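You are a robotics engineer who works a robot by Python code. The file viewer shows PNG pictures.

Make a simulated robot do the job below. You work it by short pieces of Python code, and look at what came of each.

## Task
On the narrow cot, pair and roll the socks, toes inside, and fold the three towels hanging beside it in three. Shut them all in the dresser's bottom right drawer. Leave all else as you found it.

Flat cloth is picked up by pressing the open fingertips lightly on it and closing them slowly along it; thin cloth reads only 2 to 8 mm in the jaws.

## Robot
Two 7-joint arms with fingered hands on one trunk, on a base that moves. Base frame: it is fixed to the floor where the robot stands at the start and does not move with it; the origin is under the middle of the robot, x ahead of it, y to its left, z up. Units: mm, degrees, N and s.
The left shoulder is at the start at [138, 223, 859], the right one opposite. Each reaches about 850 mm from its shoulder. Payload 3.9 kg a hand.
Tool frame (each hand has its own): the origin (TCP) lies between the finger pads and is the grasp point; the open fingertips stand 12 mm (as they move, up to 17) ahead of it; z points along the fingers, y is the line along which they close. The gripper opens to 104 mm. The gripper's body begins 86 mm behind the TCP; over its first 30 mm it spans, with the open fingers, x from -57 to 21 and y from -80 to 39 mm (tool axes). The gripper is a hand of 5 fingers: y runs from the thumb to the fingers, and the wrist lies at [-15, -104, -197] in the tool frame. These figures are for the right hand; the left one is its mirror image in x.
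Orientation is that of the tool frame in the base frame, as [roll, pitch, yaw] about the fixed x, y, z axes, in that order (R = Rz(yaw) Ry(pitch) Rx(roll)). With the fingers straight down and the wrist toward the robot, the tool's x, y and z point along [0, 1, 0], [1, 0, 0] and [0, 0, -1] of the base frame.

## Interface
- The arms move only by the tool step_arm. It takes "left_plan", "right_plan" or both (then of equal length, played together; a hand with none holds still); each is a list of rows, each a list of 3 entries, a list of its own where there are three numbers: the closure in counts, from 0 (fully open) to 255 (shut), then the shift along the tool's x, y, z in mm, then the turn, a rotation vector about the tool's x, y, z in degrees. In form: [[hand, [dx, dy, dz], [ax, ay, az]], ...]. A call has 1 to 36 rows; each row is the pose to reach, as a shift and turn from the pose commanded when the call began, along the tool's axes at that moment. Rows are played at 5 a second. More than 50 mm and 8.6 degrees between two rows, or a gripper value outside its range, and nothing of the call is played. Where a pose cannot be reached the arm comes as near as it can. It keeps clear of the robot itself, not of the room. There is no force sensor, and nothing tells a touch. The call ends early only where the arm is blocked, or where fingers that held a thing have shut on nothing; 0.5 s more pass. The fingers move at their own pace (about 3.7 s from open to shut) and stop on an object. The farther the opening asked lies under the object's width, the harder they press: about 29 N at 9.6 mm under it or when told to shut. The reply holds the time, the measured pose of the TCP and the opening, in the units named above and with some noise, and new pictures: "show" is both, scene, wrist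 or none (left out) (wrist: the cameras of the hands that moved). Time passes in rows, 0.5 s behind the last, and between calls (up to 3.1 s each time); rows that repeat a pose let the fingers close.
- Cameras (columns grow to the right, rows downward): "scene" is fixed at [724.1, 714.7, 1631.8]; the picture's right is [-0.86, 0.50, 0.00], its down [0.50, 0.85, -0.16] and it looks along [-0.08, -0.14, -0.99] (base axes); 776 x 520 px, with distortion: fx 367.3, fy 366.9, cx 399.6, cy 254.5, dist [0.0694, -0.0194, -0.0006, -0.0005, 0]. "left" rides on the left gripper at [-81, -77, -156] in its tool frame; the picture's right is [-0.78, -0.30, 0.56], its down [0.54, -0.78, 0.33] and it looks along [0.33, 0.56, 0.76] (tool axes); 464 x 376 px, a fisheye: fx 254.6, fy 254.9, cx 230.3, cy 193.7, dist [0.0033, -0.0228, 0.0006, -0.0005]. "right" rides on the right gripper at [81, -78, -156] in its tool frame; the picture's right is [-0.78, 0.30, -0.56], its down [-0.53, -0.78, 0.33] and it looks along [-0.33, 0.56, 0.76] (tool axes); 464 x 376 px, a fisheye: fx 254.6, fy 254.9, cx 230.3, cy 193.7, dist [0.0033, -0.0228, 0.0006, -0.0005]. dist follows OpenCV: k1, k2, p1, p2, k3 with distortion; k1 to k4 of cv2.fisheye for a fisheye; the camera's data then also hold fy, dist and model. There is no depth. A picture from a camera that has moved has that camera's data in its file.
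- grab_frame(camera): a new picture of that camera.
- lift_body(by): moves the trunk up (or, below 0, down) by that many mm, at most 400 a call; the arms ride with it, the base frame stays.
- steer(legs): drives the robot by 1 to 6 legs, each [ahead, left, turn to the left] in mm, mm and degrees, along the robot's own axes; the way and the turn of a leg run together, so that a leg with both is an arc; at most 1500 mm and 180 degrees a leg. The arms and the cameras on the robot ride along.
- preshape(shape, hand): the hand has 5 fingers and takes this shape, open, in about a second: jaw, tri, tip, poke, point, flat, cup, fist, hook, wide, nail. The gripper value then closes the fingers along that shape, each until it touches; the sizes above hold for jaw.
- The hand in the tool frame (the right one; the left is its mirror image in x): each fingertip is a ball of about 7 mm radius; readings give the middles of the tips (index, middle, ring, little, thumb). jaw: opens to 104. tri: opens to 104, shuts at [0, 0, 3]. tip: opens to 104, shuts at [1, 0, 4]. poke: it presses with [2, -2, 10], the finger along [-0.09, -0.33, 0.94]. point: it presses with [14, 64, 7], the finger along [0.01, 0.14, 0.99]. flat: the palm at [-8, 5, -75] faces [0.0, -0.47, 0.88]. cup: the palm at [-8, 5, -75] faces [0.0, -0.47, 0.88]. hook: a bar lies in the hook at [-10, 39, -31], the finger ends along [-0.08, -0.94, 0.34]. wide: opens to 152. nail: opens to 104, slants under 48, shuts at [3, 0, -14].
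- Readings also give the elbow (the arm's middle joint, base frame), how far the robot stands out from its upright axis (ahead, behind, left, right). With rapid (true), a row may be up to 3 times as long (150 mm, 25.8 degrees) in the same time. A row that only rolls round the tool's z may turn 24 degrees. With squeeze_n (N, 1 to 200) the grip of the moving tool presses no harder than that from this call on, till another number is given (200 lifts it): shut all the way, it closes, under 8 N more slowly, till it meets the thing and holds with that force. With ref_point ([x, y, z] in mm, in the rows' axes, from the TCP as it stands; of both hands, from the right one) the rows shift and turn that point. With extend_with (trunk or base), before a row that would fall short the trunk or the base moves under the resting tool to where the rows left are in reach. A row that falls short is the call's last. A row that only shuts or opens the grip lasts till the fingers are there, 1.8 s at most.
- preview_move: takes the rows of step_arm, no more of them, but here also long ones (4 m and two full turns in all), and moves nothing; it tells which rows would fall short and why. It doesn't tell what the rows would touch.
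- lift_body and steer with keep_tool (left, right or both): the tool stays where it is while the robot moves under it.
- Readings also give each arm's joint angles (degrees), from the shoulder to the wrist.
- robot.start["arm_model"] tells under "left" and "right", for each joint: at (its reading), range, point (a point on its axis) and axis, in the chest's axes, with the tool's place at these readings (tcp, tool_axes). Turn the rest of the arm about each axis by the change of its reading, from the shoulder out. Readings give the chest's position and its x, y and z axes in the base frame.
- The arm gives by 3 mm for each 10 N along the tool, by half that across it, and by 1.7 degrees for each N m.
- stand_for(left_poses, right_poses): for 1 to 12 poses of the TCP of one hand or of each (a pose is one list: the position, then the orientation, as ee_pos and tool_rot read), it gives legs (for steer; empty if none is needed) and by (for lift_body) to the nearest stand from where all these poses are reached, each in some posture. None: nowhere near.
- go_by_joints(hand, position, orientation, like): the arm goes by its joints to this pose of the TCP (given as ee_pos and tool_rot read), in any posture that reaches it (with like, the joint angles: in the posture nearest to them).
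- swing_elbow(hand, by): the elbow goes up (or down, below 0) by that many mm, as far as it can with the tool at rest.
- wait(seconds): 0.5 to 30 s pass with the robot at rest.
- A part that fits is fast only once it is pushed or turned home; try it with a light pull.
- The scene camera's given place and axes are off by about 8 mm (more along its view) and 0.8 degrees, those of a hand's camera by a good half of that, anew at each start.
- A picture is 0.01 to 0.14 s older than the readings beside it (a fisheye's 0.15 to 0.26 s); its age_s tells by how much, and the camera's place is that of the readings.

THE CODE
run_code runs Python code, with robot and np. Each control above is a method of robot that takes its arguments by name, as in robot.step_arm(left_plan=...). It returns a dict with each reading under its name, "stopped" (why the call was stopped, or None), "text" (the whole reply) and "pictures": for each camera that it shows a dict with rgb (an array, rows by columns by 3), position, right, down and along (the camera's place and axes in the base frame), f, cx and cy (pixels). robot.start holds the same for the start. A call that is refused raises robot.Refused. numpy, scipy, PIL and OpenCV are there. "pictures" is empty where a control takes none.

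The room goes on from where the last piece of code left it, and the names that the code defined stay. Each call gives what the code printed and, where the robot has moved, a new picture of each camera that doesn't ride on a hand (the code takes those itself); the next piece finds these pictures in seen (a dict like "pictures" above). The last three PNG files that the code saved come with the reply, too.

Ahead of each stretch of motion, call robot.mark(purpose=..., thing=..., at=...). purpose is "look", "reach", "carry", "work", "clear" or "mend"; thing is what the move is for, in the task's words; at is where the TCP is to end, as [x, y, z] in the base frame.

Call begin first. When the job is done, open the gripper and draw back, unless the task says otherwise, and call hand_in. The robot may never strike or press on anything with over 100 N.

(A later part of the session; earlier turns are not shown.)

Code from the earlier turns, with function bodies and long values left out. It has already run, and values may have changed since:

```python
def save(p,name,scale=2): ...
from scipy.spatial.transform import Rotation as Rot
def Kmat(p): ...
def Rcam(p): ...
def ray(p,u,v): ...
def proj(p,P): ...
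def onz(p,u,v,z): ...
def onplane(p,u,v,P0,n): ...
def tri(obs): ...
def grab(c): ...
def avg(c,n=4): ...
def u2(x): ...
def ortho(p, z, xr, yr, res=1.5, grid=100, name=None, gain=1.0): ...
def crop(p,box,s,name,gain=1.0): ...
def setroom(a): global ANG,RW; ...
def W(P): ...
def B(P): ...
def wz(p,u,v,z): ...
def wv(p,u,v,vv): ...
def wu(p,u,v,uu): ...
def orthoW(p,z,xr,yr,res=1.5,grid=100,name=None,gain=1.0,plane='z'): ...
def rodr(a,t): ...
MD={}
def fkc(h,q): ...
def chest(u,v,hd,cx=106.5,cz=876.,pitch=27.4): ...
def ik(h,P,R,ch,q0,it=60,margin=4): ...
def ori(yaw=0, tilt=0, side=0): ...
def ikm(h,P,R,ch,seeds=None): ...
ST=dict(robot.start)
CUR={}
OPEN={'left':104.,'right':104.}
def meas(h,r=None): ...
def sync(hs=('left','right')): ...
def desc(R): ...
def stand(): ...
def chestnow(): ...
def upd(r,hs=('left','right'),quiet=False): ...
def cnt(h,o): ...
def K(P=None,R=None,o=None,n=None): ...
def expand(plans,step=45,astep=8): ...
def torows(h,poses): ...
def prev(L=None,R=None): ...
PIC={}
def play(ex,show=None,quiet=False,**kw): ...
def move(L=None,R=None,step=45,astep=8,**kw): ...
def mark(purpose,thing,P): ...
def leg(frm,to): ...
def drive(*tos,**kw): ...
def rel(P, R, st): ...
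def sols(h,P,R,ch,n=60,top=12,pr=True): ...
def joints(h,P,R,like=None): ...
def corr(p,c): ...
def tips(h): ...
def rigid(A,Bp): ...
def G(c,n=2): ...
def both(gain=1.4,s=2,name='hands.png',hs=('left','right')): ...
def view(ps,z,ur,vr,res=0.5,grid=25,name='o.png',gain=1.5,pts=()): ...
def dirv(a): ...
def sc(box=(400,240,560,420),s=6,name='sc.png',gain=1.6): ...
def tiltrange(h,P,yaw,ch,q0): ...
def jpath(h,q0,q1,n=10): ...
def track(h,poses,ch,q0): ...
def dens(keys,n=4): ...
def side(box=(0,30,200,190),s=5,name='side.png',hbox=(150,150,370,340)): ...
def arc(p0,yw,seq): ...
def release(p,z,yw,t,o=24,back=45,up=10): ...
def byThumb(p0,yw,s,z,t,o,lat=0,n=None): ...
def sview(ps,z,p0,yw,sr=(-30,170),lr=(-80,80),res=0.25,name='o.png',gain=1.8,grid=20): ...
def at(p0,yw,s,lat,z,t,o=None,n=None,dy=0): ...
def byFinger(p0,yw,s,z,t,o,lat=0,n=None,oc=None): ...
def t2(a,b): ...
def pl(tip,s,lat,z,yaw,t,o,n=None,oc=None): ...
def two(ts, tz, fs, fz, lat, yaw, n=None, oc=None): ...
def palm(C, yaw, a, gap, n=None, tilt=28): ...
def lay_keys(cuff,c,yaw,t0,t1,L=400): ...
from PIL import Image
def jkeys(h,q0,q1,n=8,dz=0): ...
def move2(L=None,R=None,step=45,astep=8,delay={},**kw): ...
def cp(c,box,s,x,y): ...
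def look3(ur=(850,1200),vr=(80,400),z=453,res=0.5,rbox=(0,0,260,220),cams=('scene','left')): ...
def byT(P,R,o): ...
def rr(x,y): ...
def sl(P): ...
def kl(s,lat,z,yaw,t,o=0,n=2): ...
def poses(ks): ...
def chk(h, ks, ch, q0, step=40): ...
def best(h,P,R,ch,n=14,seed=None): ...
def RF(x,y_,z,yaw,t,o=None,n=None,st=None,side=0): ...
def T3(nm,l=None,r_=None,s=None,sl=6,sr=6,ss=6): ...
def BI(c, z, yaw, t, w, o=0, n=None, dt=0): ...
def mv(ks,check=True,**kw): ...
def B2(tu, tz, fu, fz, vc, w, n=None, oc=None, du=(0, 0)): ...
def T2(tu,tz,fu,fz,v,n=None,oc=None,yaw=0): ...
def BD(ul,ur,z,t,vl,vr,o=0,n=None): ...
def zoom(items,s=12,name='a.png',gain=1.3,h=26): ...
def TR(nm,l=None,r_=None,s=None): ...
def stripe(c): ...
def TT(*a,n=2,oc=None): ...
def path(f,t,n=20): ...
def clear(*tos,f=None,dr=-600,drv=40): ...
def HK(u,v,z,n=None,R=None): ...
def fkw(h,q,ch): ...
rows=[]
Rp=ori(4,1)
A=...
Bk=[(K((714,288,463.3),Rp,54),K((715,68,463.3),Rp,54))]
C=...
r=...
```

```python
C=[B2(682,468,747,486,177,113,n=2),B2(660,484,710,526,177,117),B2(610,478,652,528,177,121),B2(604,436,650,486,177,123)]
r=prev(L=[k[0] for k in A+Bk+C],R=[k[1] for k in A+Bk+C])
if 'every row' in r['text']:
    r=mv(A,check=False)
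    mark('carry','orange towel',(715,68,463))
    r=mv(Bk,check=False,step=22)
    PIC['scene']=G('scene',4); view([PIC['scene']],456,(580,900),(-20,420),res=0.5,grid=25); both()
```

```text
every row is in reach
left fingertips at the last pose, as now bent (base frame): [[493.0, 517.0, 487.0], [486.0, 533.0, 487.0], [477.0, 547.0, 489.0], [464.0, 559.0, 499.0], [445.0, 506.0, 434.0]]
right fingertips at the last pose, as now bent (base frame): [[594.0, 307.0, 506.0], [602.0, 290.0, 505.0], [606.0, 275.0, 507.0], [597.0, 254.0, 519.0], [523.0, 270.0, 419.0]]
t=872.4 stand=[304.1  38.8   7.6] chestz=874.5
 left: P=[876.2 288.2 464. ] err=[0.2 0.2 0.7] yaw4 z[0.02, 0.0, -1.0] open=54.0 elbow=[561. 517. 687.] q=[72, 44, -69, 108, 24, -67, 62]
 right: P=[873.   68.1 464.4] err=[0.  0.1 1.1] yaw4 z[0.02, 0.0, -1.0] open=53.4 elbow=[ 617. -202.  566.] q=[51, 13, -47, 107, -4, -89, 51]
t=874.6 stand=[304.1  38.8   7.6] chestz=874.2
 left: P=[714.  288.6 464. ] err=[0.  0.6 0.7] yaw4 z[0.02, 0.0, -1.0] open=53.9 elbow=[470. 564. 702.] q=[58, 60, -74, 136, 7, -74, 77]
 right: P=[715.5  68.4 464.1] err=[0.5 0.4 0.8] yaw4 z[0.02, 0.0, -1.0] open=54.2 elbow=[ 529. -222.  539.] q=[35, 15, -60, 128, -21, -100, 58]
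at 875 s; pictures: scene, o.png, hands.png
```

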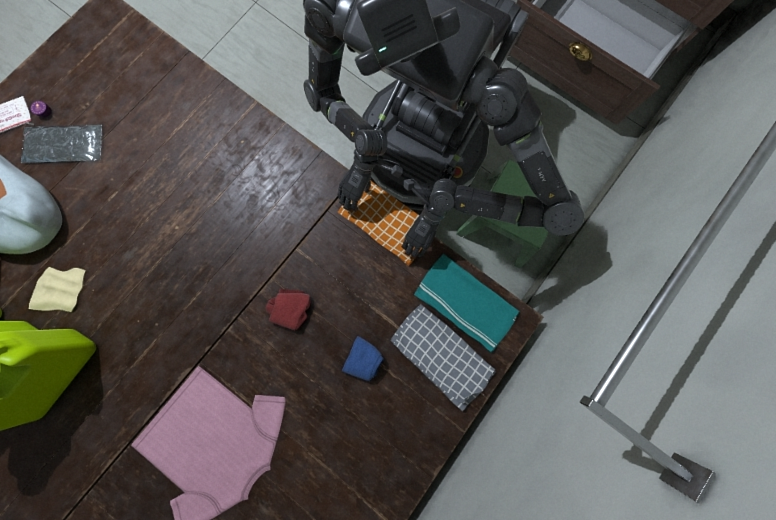

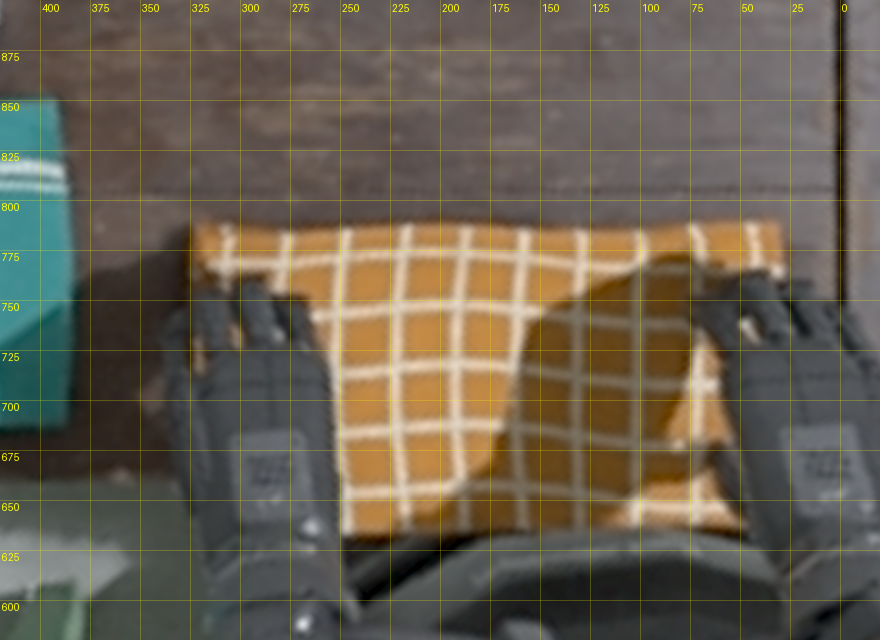

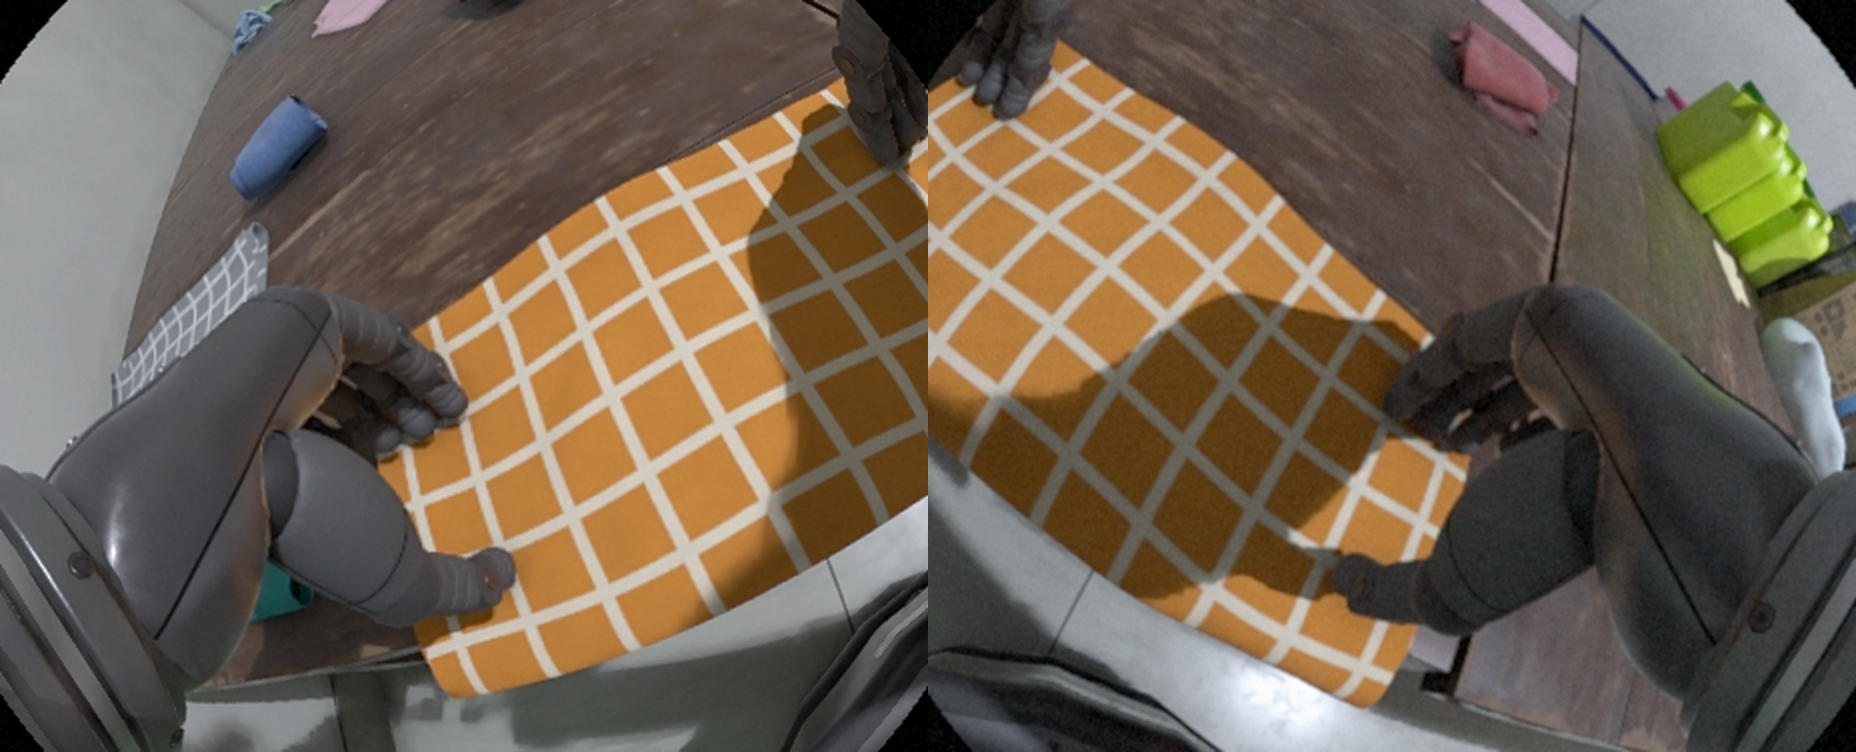

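```python
mark('reach','orange towel',(653,54,456))
r=mv(C,step=35)
for c in ('left','right','scene'): PIC[c]=G(c,4)
view([PIC['scene']],456,(580,900),(-20,420),res=0.5,grid=25); both()
```

```text
t=877.2 stand=[304.1  38.8   7.6] chestz=874.2
 left: P=[624.3 300.1 463.4] err=[-0.1  0.1  0.1] yaw-0 z[0.75, -0.0, -0.66] open=53.4 elbow=[367. 560. 691.] q=[25, 63, -87, 122, -91, -80, 121]
 right: P=[623.7  54.2 463.1] err=[-0.7  0.2 -0.2] yaw0 z[0.75, -0.0, -0.66] open=53.4 elbow=[ 448. -260.  544.] q=[21, 20, -90, 109, -92, -97, 92]
at 877 s; pictures: scene, o.png, hands.png
```

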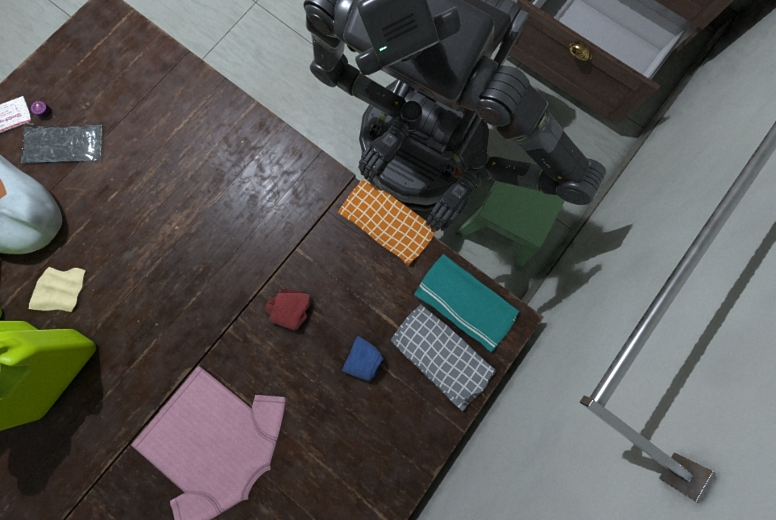

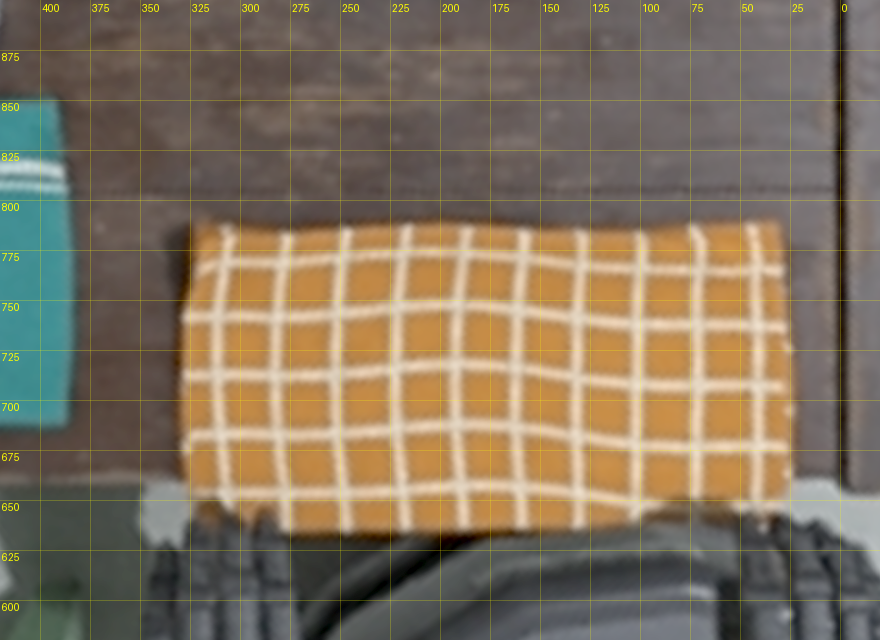

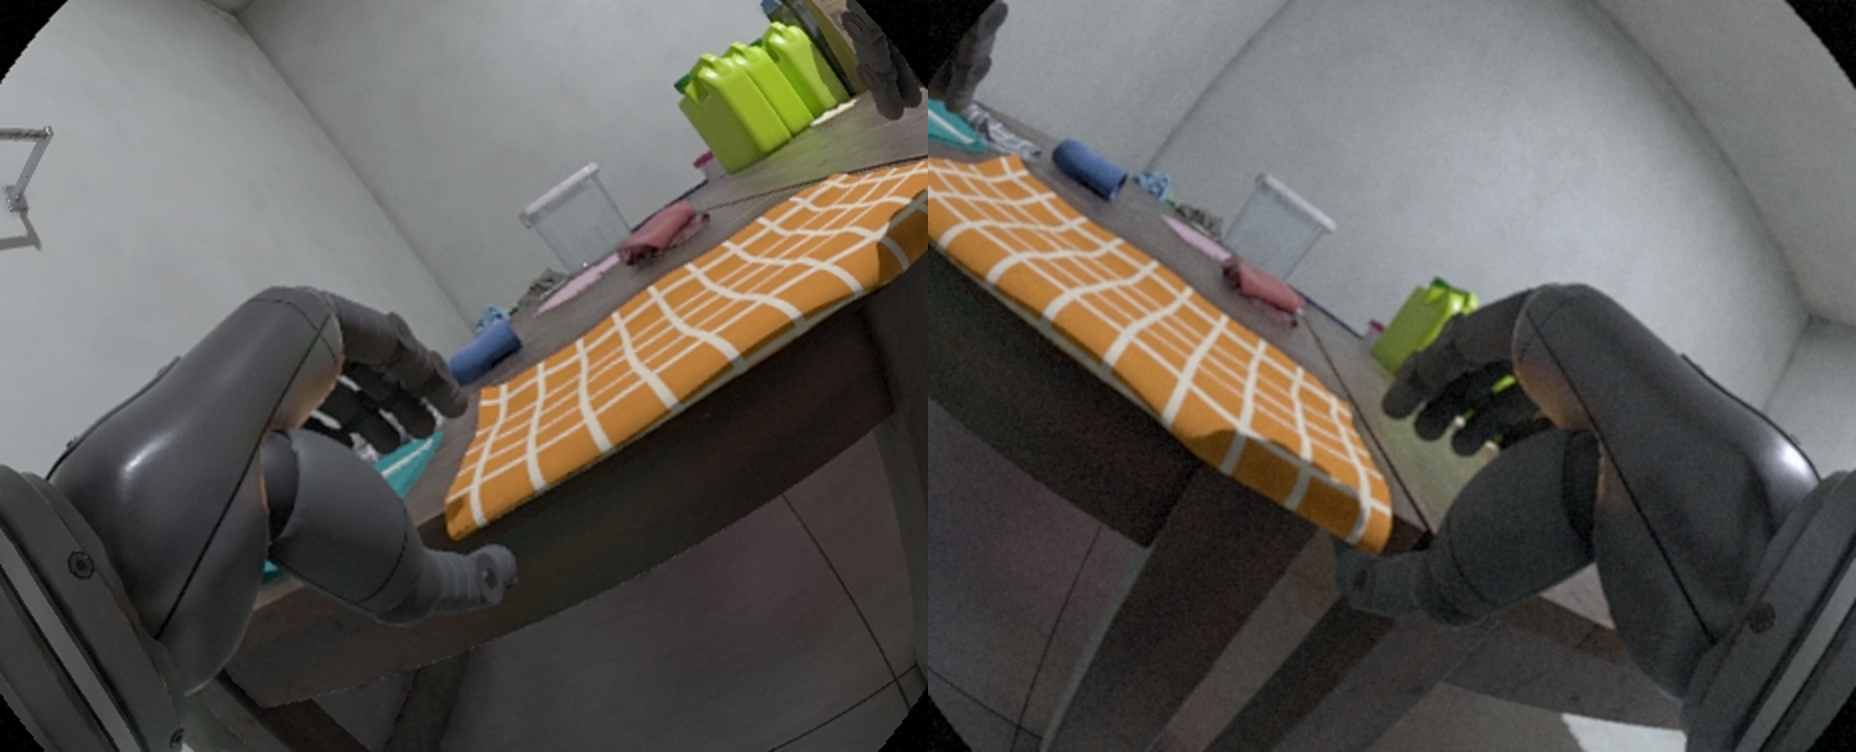

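```python
for u in (632,640): print(wu(PIC['left'],229,270.5,u).round(), wu(PIC['left'],242,264,u).round(), wu(PIC['right'],(1378-928)/2,552/2,u).round(), wu(PIC['right'],(1345-928)/2,540/2,u).round())
```

```text
[632. 323. 438.] [632. 310. 438.] [632.  33. 432.] [632.  48. 430.]
[640. 328. 435.] [640. 314. 435.] [640.  28. 428.] [640.  44. 426.]
at 877 s; pictures: none, as the robot has not moved
```

```python
vl,vr=300,54
r=mv([TT(618,418,662,480),TT(647,417,684,474),TT(648,430,675,472),TT(648,441,666,468)])
both()
```

```text
t=880.1 stand=[304.1  38.8   7.6] chestz=874.1
 left: P=[654.1 300.8 456.4] err=[0.1 0.8 0. ] yaw-0 z[0.85, -0.0, -0.53] open=19.2 elbow=[376. 544. 664.] q=[27, 58, -85, 112, -97, -82, 126]
 right: P=[654.1  53.9 456.9] err=[ 0.1 -0.1  0.5] yaw0 z[0.85, 0.0, -0.53] open=18.0 elbow=[ 470. -254.  541.] q=[25, 20, -89, 100, -96, -98, 99]
at 880 s; pictures: scene, hands.png
```

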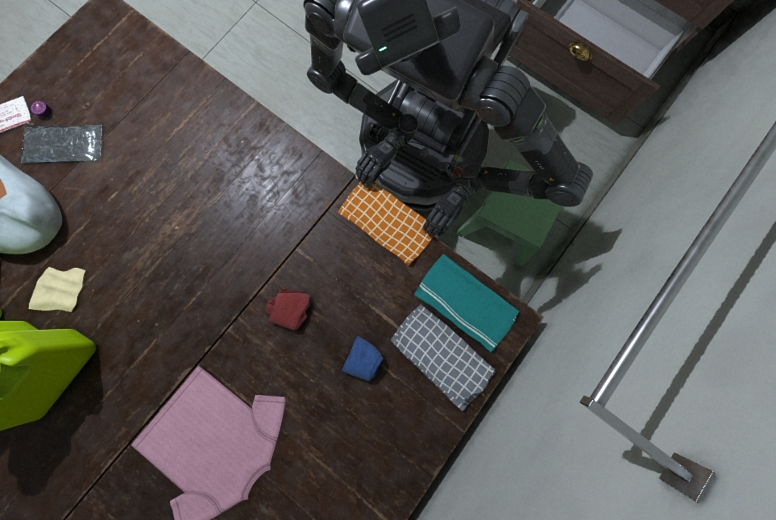

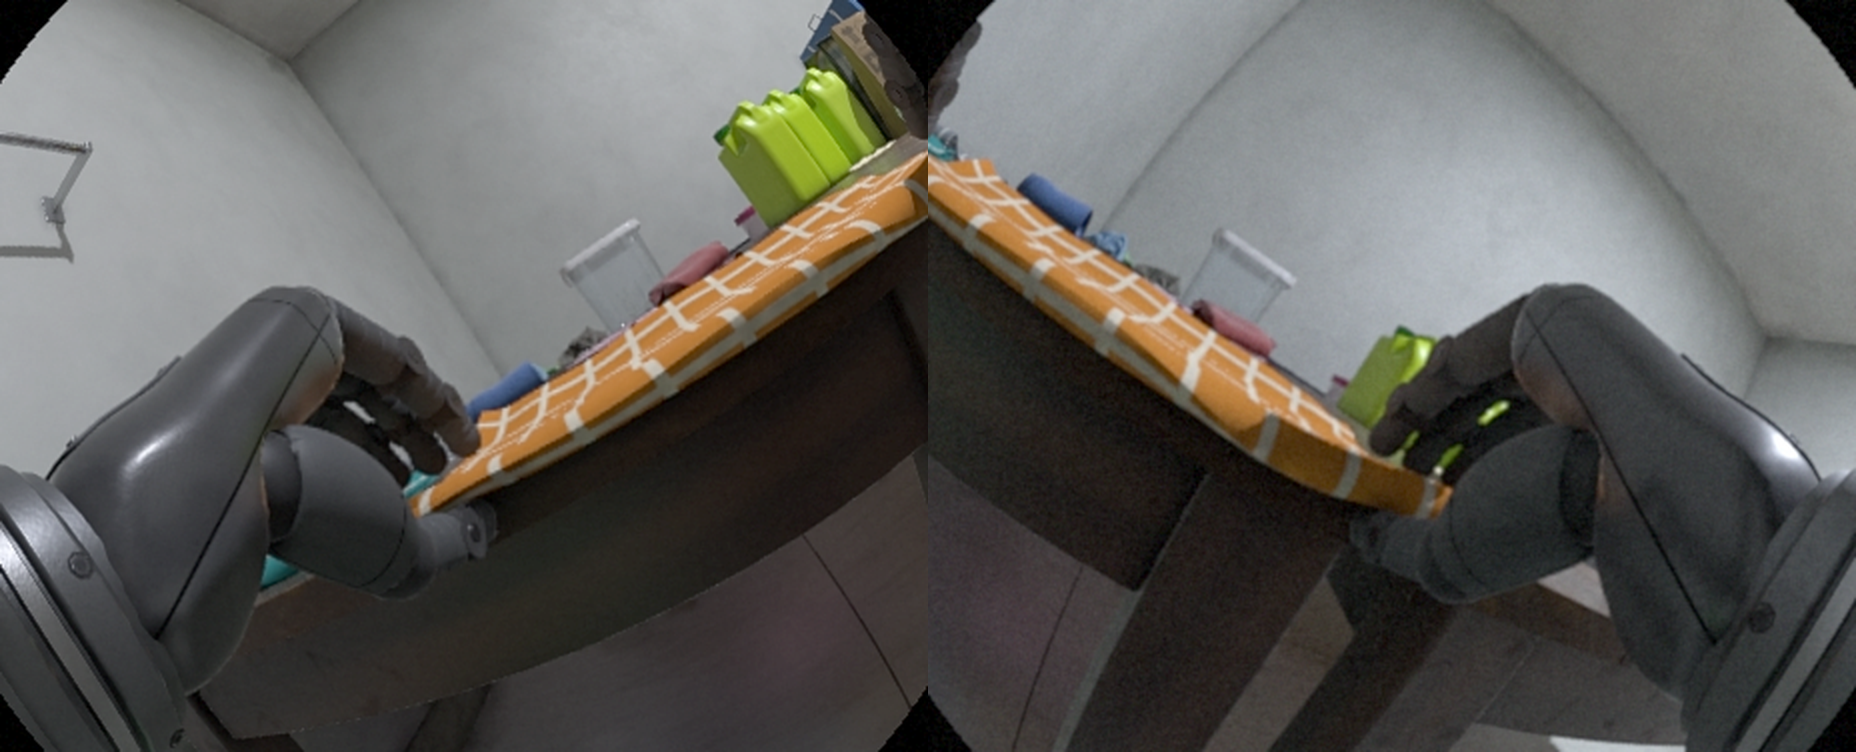

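```python
r=mv([TT(650,445,662,462,oc=0),TT(651,448,660,460,n=3,oc=0),(K(n=2),K(n=2))],check=False,squeeze_n=25)
def CARRY(w=122.5,x=494,z=632,t=58,y0=0): return RF(x,y0+w,z,0,t,0),RF(x,y0-w,z,0,t,0)
ks=[BI((665,177),485,0,56,123),BI((700,177),545,0,56,122.5),BI((765,168),605,1,58,122.5),CARRY(y0=15)]
mark('carry','orange towel',(-508,374,128))
r=mv(ks,step=30)
both(); sc((300,130,480,310),5)
```

```text
t=882.1 stand=[304.1  38.8   7.6] chestz=874.3
 left: P=[652.8 299.7 458.9] err=[ 0.3 -0.3  3. ] yaw0 z[0.84, 0.0, -0.54] open=0.0 elbow=[376. 546. 667.] q=[27, 58, -85, 113, -97, -82, 126]
 right: P=[652.6  53.8 458.8] err=[ 0.  -0.2  2.9] yaw-0 z[0.84, -0.0, -0.54] open=0.0 elbow=[ 469. -255.  542.] q=[25, 20, -89, 102, -96, -98, 98]
t=885.1 stand=[304.1  38.8   7.6] chestz=873.6
 left: P=[775.4 240.6 632.6] err=[-0.1 -0.1  0.6] yaw8 z[0.84, 0.11, -0.53] open=0.0 elbow=[456. 513. 629.] q=[45, 47, -74, 140, -65, -81, 84]
 right: P=[808.5  -3.4 632.7] err=[ 0.5 -1.2  0.7] yaw8 z[0.84, 0.11, -0.53] open=0.0 elbow=[ 570. -346.  603.] q=[42, 40, -72, 138, -66, -80, 78]
at 888 s; pictures: scene, hands.png, sc.png
```

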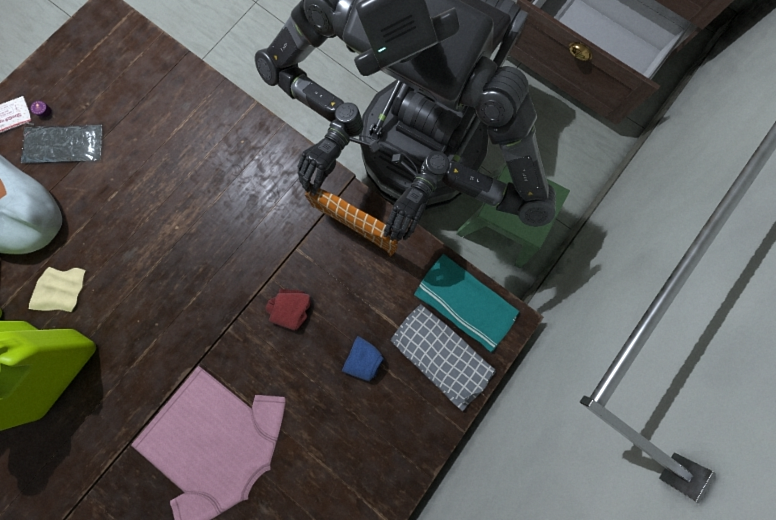

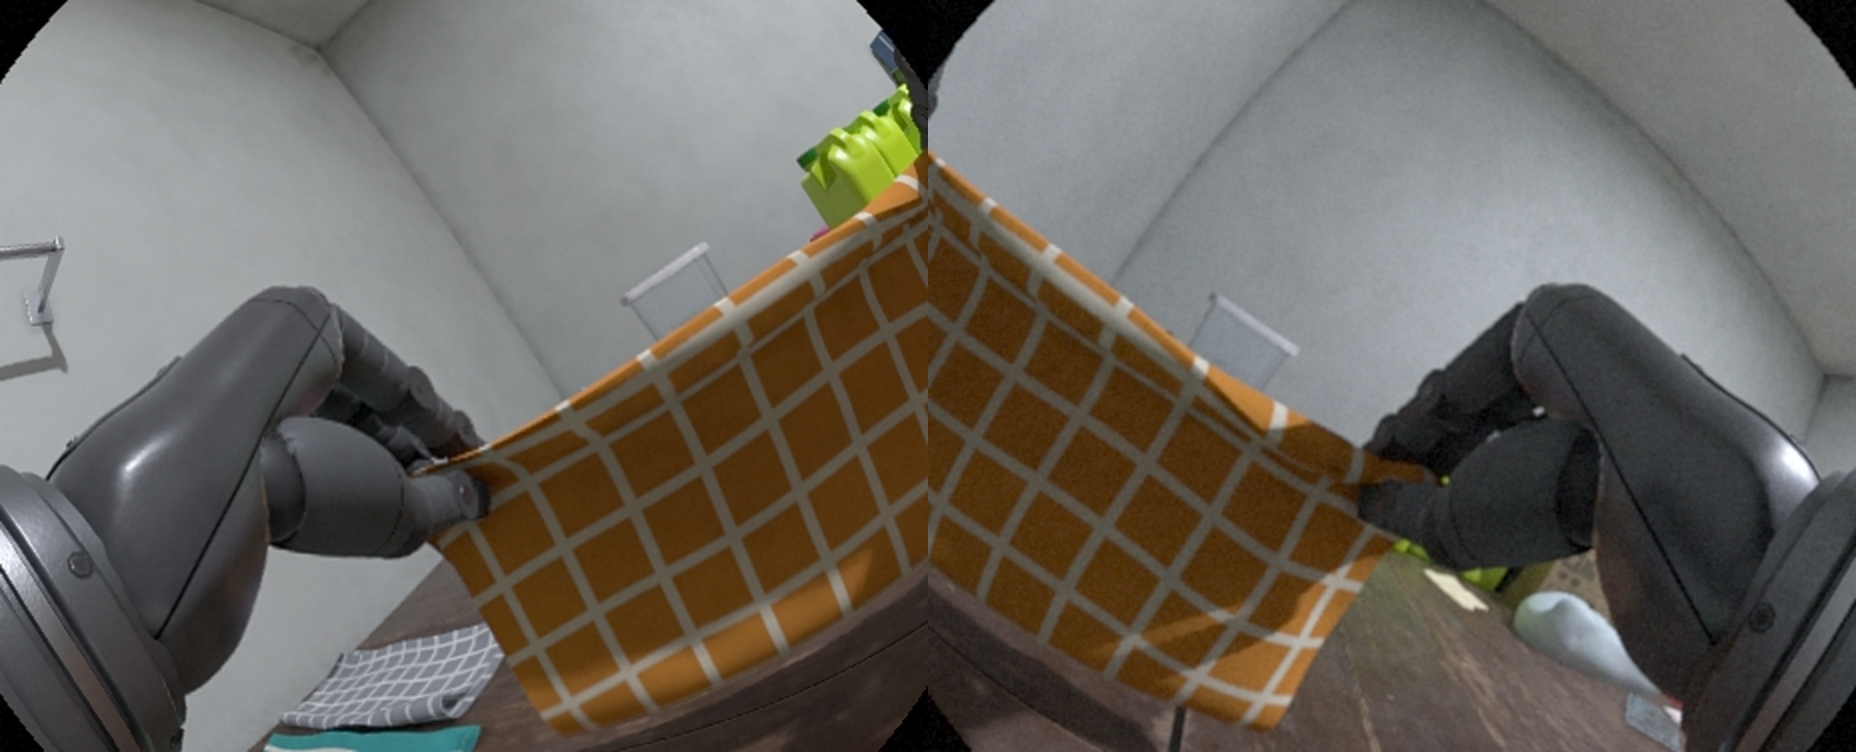

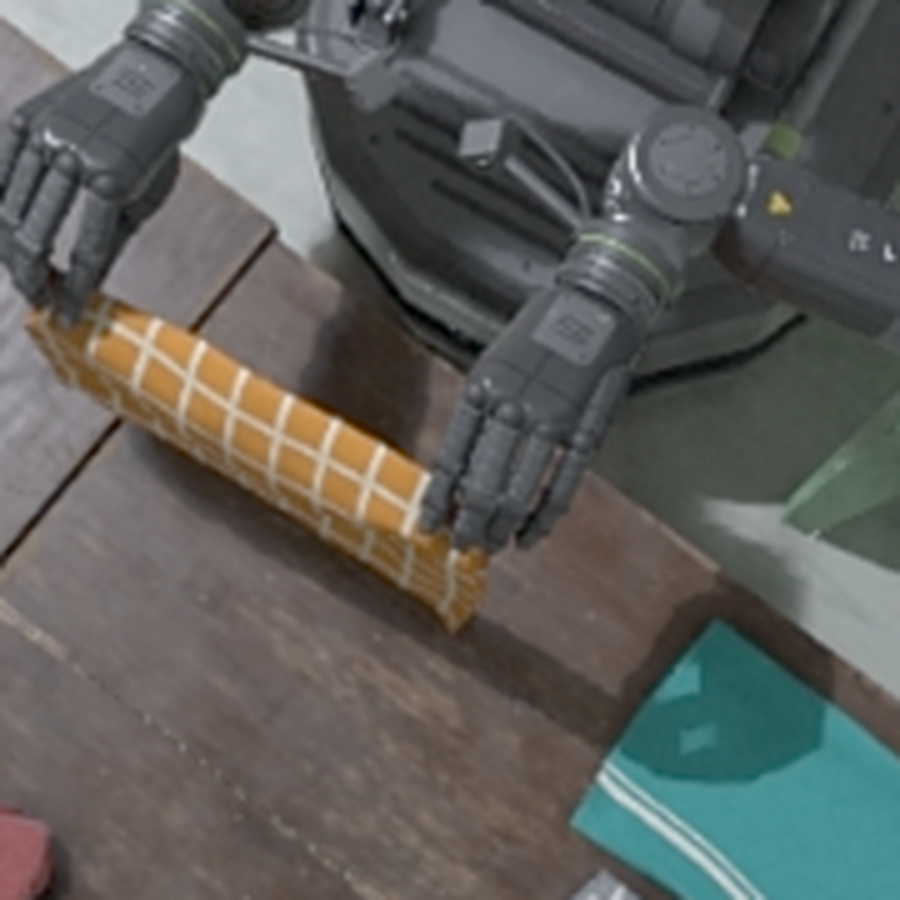

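```python
DS=(-30,163,175)
for wp in [(50,-50,80),(20,-40,90),(10,-30,100),(0,-30,110),(0,0,120),(-10,-20,120)]:
    print(wp,end=' '); clear(wp,DS,dr=-319,drv=12)
```

```text
(50, -50, 80) stool gap 11 drawer gap 24 hip-drawer 65 hip u -156.0 409.0 hip v -473.0 126.0
(20, -40, 90) stool gap 19 drawer gap 24 hip-drawer 65 hip u -152.0 406.0 hip v -470.0 126.0
(10, -30, 100) stool gap 10 drawer gap 24 hip-drawer 66 hip u -144.0 405.0 hip v -453.0 126.0
(0, -30, 110) stool gap 1 drawer gap 24 hip-drawer 68 hip u -138.0 404.0 hip v -434.0 126.0
(0, 0, 120) stool gap -18 drawer gap 24 hip-drawer 69 hip u -129.0 403.0 hip v -376.0 125.0
(-10, -20, 120) stool gap -13 drawer gap 24 hip-drawer 69 hip u -132.0 403.0 hip v -395.0 126.0
at 888 s; pictures: none, as the robot has not moved
```

```python
DS=(-30,160,175); WP=(5,-55,82)
clear(WP,DS,dr=-319,drv=12)
r=drive(WP,DS)
for c in ('left','right','scene'): PIC[c]=G(c,4)
both(gain=1.7); crop(PIC['scene'],(470,0,740,200),5,'s.png',1.8)
```

```text
stool gap 21 drawer gap 24 hip-drawer 61 hip u -170.0 406.0 hip v -481.0 122.0
t=895.4 stand=[ -36.1  158.8 -184.6] chestz=873.7
 left: P=[-537.    62.8  632.5] err=[0. 0. 0.] yaw175 z[-0.85, 0.07, -0.53] open=0.0 elbow=[-282. -271.  629.] q=[44, 47, -74, 140, -65, -80, 84]
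 right: P=[-518.1  308.   632.6] err=[0. 0. 0.] yaw175 z[-0.85, 0.07, -0.53] open=0.0 elbow=[-213.  593.  603.] q=[42, 40, -72, 138, -67, -80, 78]
at 896 s; pictures: scene, hands.png, s.png
```

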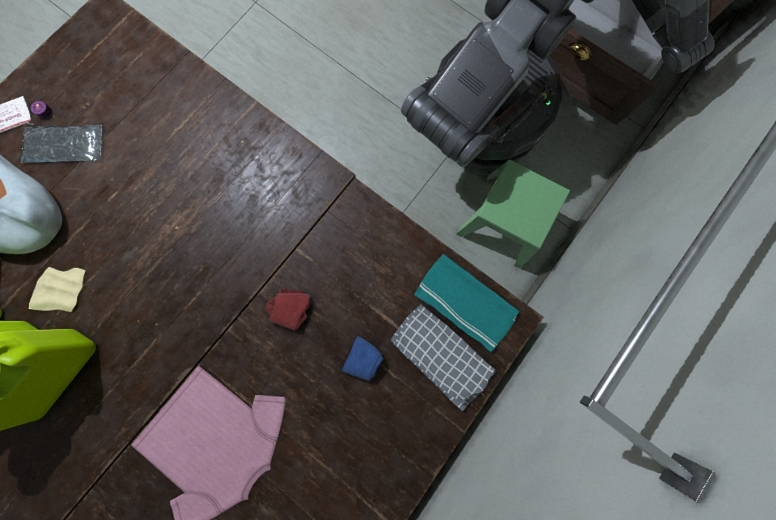

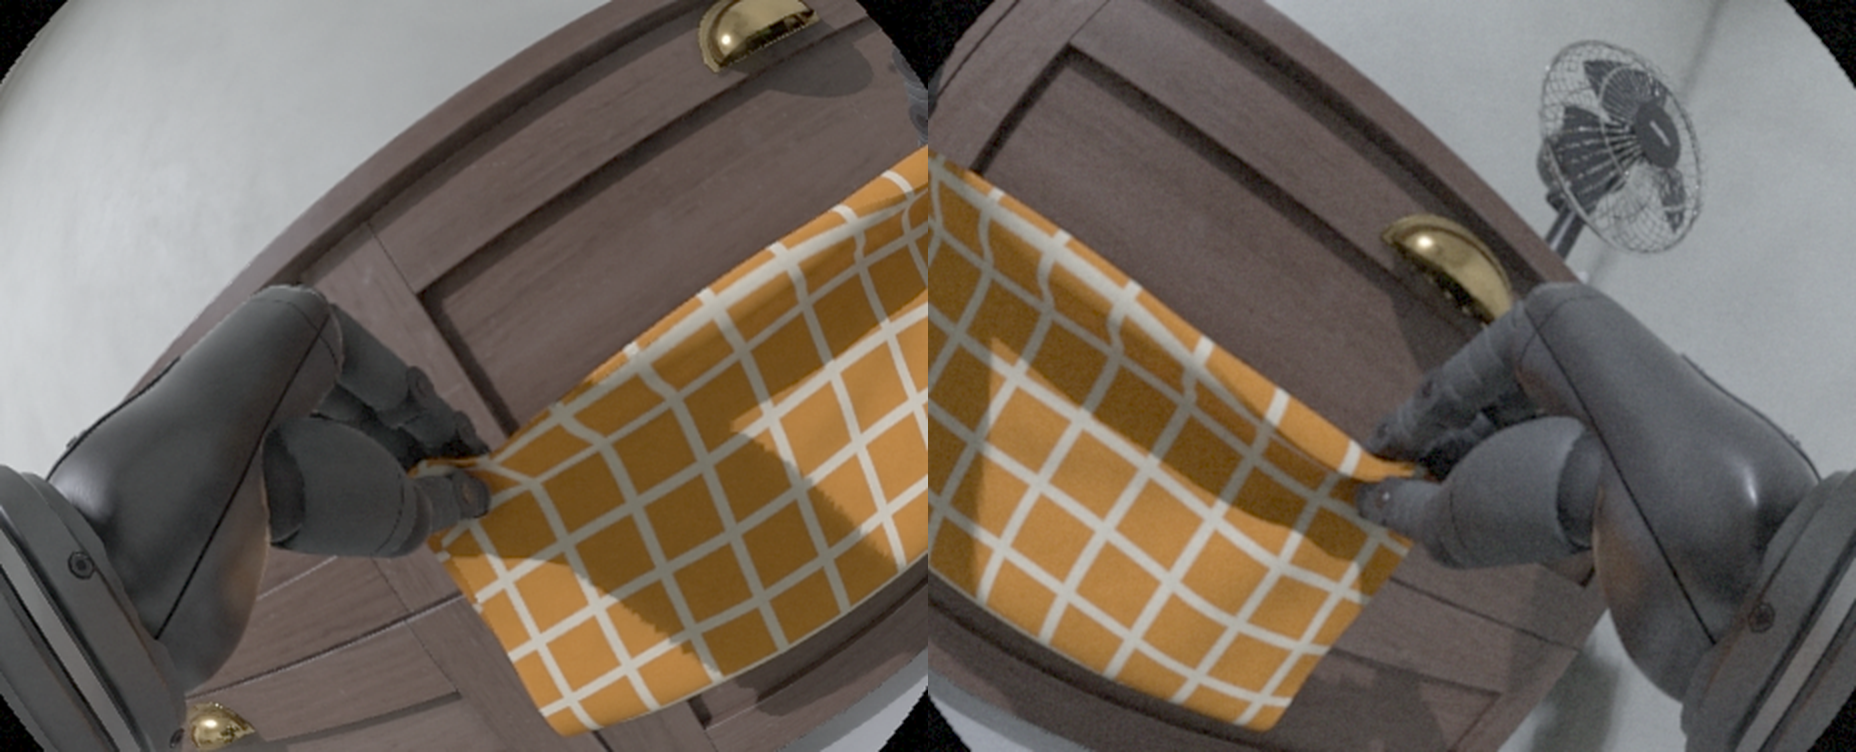

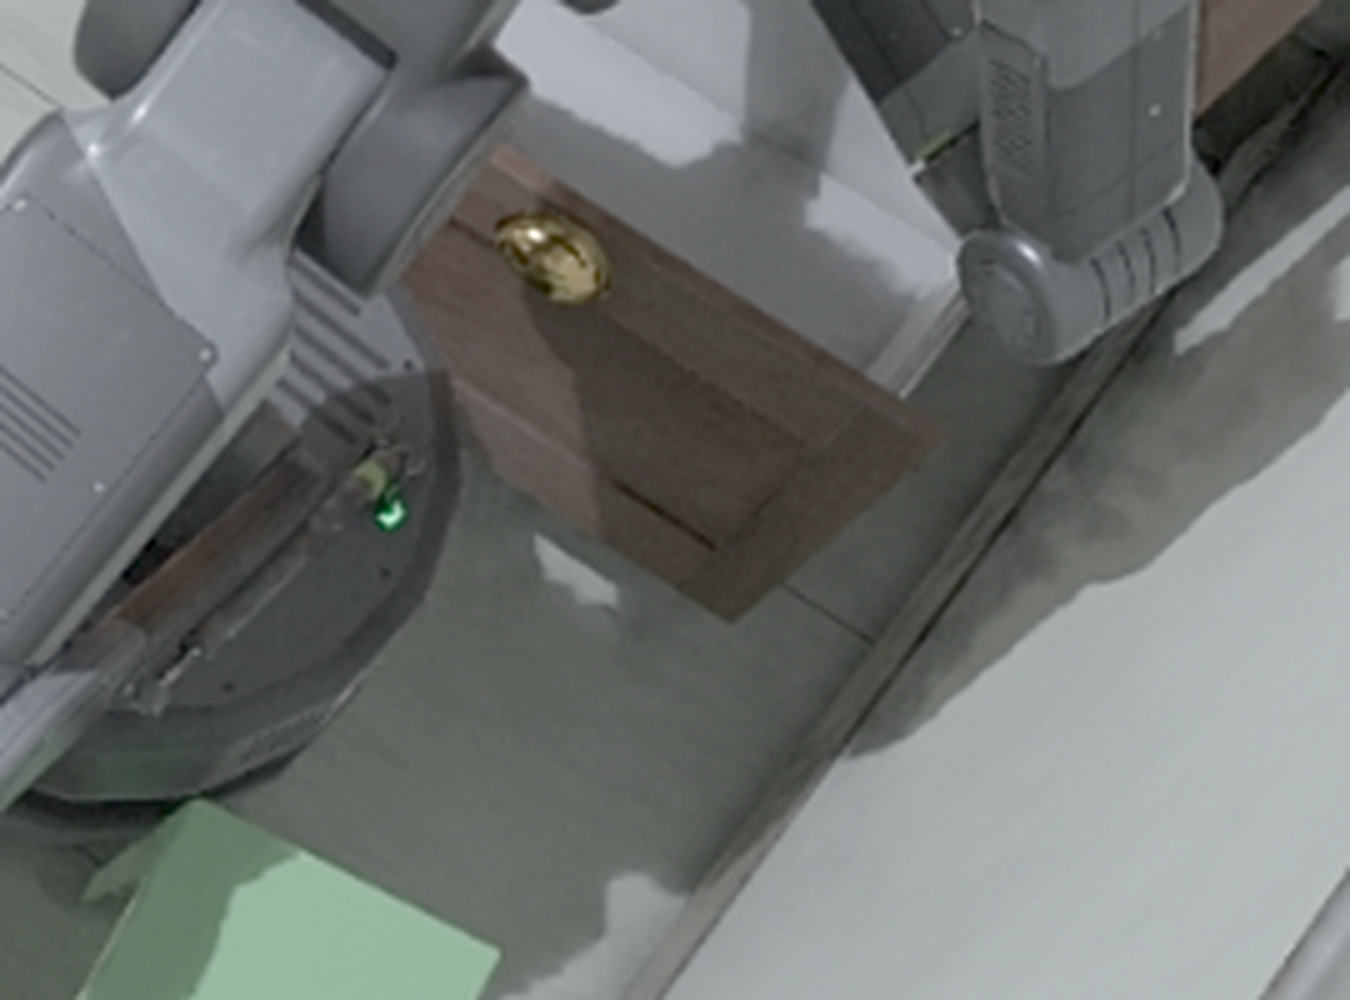

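```python
def DK(u,z,t,o=0,n=None,vc=252,w=122.5): return BI((u,vc),z,180,t,w,o,n)
def boxd(p,lo,hi): return np.linalg.norm(np.maximum(0,np.maximum(np.array(lo)-p,p-np.array(hi))))
BOX={'front':((-337,12,76),(-319,646,333)),'lside':((-700,40,90),(-337,54,300)),'rside':((-700,606,90),(-337,620,300)),'dresser':((-1000,-620,333),(-618,646,810)),'ldrawer':((-1000,-620,0),(-618,12,810)),'handle':((-618,278,518),(-592,382,562)),'floor':((-700,54,0),(-337,606,104))}
def spheres(h,P,R,o,pts):
    s=1 if h=='right' else -1; a=o/2+7
    H=[((6,a,4),7),((-11,a,4),7),((-28,a,0),7),((-43,a+3,-12),7),((0,-a,3),7),((0,-42,-55),18),((5,-52,-90),25),((-40,15,-90),20),((5,15,-90),20),((8,a*.5+28,-42),12),((-48,a*.5+22,-55),12),((-15,-45,-115),38),((-15,-75,-150),38),((81,-78,-156),20)]
    out=[(P+R@(np.array(p)*[s,1,1]),r_) for p,r_ in H]
    w_=P+R@np.array([-15*s,-104,-197]); e=pts[3]
    out+=[(w_+(e-w_)*t,52) for t in np.linspace(0,1,6)]
    return out
def audit(ks,hs=('left','right'),ch=None,start=True,q0=None):
    ch=chestnow() if ch is None else ch
    for i,h in enumerate(hs):
        seq=([K(*CUR[h],OPEN[h])] if start else [])+[k[i] if isinstance(k,tuple) else k for k in ks]
        q=np.array(ST[h+'_joint angles']) if q0 is None else q0[h]; res={b:(1e9,0) for b in BOX}; E=0; mm=99
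        for j,(a,b) in enumerate(zip(seq[:-1],seq[1:])):
            rv=Rot.from_matrix(a['R'].T@b['R']).as_rotvec(); n=max(2,int(np.linalg.norm(b['P']-a['P'])/20))
            for s in np.linspace(0,1,n+1)[1:]:
                P=a['P']+(b['P']-a['P'])*s; R_=a['R']@Rot.from_rotvec(rv*s).as_matrix(); o=a['o']+(b['o']-a['o'])*s
                q,e_,pts=ik(h,P,R_,ch,q,it=30,margin=2); E=max(E,e_); mm=min(mm,np.minimum(q-MD[h]['rng'][:,0],MD[h]['rng'][:,1]-q).min())
                for bn,(lo,hi) in BOX.items():
                    d=min(boxd(p,lo,hi)-r_ for p,r_ in spheres(h,P,R_,o,pts))
                    if d<res[bn][0]: res[bn]=(round(d),j)
        print(h,'ik err',round(E,1),'margin',round(mm),res)
def LAY(dz=0,vc=252):
    down=[DK(-515,520,32,vc=vc-25),DK(-470,425,3,vc=vc),DK(-415,320,-22,vc=vc),DK(-384,258+dz,-31,vc=vc)]
    sweep=[DK(-384,246+dz,-31,vc=vc),DK(-420,219+dz,-31,vc=vc),DK(-465,181+dz,-30,vc=vc),DK(-495,146+dz,-30,vc=vc),DK(-508,127+dz,-30,vc=vc)]
    rel=[DK(-510,126+dz,-23,15,2,vc=vc),DK(-517,129+dz,-14,46,4,vc=vc),DK(-512,180+dz,-14,50,vc=vc)]
    up=[DK(-500,300,-14,54,vc=vc),DK(-490,420,0,54,vc=vc-10),(RF(470,140,545,0,25,54),RF(470,-140,545,0,25,54))]
    return down,sweep,rel,up
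down,sweep,rel,up=LAY()
audit(down+sweep+rel+up)
al=down+sweep+rel+up
r=prev(L=[k[0] for k in al],R=[k[1] for k in al])
```

```text
left ik err 0.2 margin 2 {'front': (21, 3), 'lside': (16, 12), 'rside': (376, 10), 'dresser': (50, 8), 'ldrawer': (64, 14), 'handle': (134, 12), 'floor': (6, 10)}
right ik err 0.2 margin 2 {'front': (21, 3), 'lside': (220, 10), 'rside': (164, 10), 'dresser': (50, 8), 'ldrawer': (279, 8), 'handle': (51, 14), 'floor': (6, 10)}
every row is in reach
left fingertips at the last pose, as now bent (base frame): [[-510.0, -137.0, 543.0], [-501.0, -156.0, 541.0], [-491.0, -168.0, 545.0], [-483.0, -181.0, 556.0], [-496.0, -140.0, 539.0]]
right fingertips at the last pose, as now bent (base frame): [[-588.0, 115.0, 543.0], [-593.0, 136.0, 542.0], [-592.0, 152.0, 545.0], [-592.0, 168.0, 556.0], [-578.0, 125.0, 539.0]]
at 896 s; pictures: scene
```

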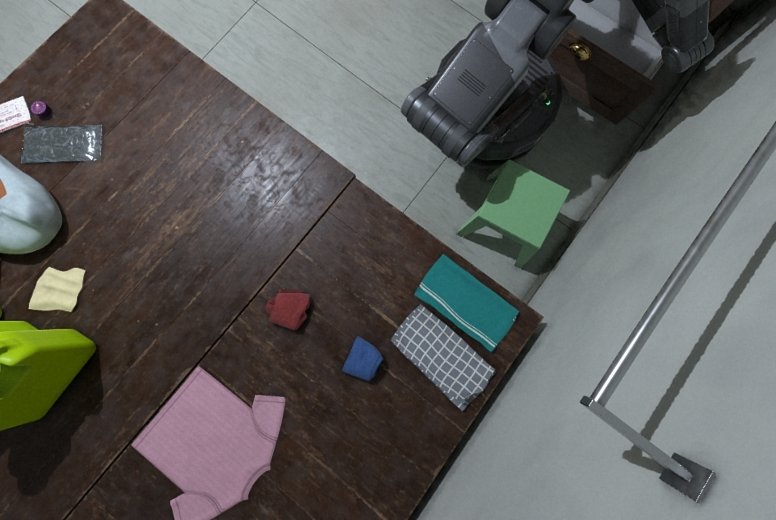

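```python
mark('carry','orange towel',(-508,374,127))
r=mv(down,step=32)
for c in ('left','right','scene'): PIC[c]=G(c,4)
both(gain=1.7)
```

```text
t=900.0 stand=[ -36.   158.8 -184.6] chestz=873.4
 left: P=[-384.5  129.1  257.7] err=[-0.5 -0.4 -0.3] yaw-180 z[0.51, -0.0, -0.86] open=0.0 elbow=[-256. -147.  549.] q=[36, 21, -61, 94, 12, -78, 64]
 right: P=[-384.6  374.3  258.3] err=[-0.6 -0.2  0.3] yaw180 z[0.52, -0.01, -0.86] open=0.0 elbow=[-236.  607.  621.] q=[49, 43, -74, 98, 29, -63, 59]
at 900 s; pictures: scene, hands.png
```

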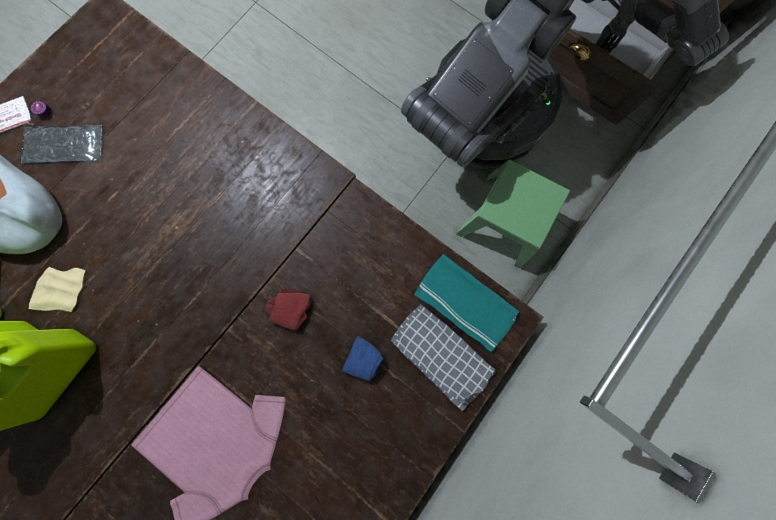

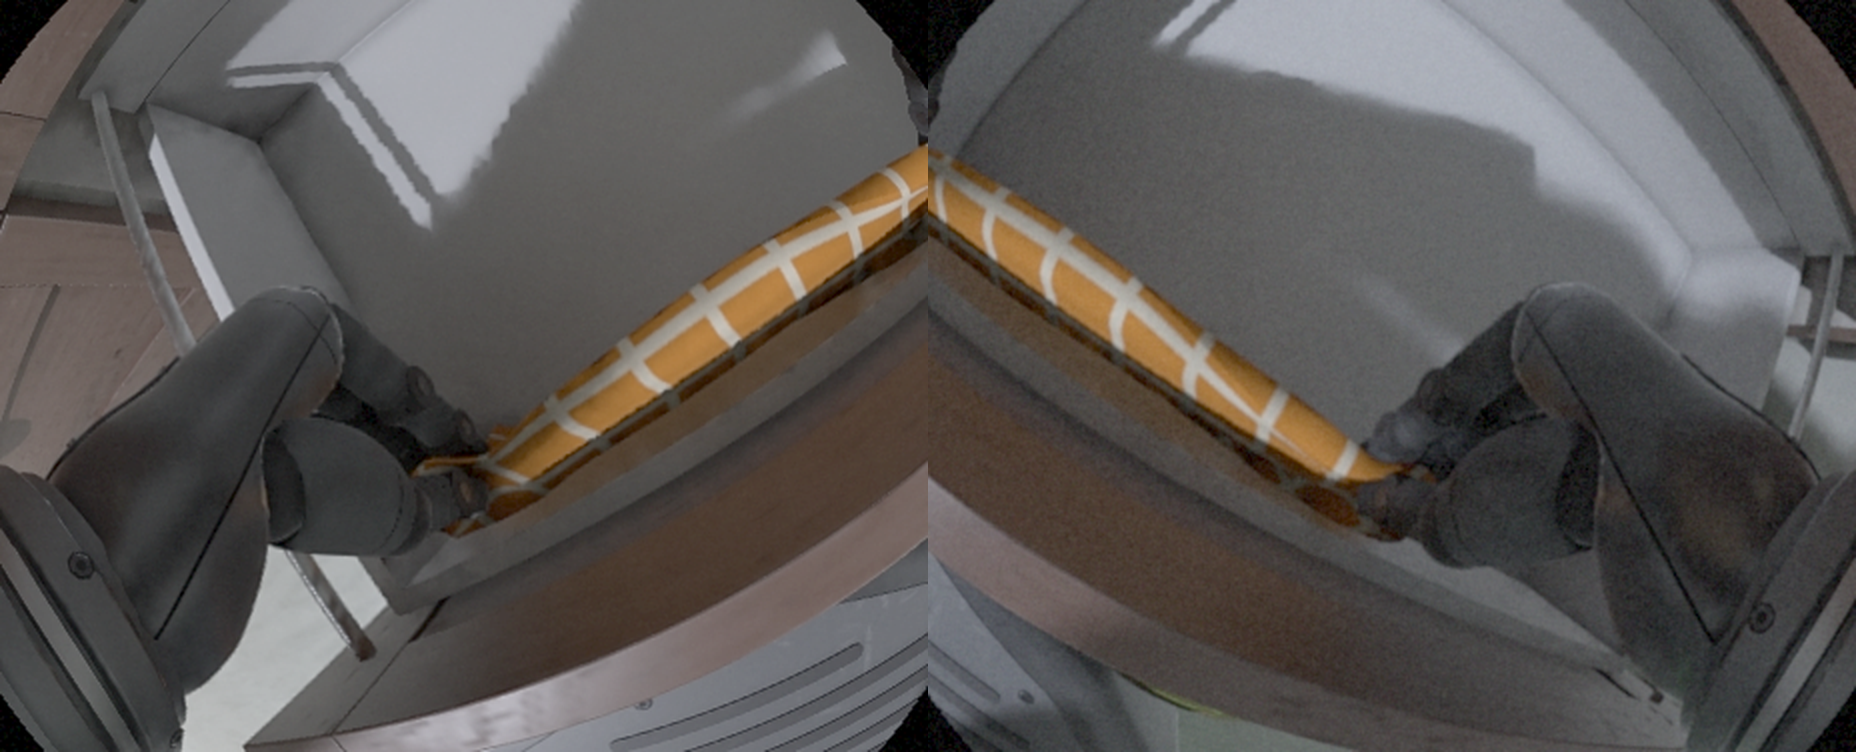

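```python
rows=[]
for z in (104,185):
    rows.append(np.hstack([np.array(orthoW(PIC[c],z,(-440,-300),(20,440),res=0.45,grid=25,gain=2.0)) for c in ('left','right')]))
Image.fromarray(np.vstack(rows)).save('a.png')
print(W(PIC['left']['position']),W(PIC['right']['position']))
for z in (100,104,110): print(z,wz(PIC['left'],129.5,70.5,z).round(), wz(PIC['right'],(1692-928)/2,127,z).round(), wz(PIC['left'],215.5,114,z).round())
```

```text
[-397.6  211.4  432.6] [-398.7  292.9  430.7]
100 [-711.   57.  100.] [-717.  611.  100.] [-534.  138.  100.]
104 [-707.   59.  104.] [-713.  607.  104.] [-532.  139.  104.]
110 [-701.   62.  110.] [-707.  601.  110.] [-529.  141.  110.]
at 900 s; pictures: a.png
```

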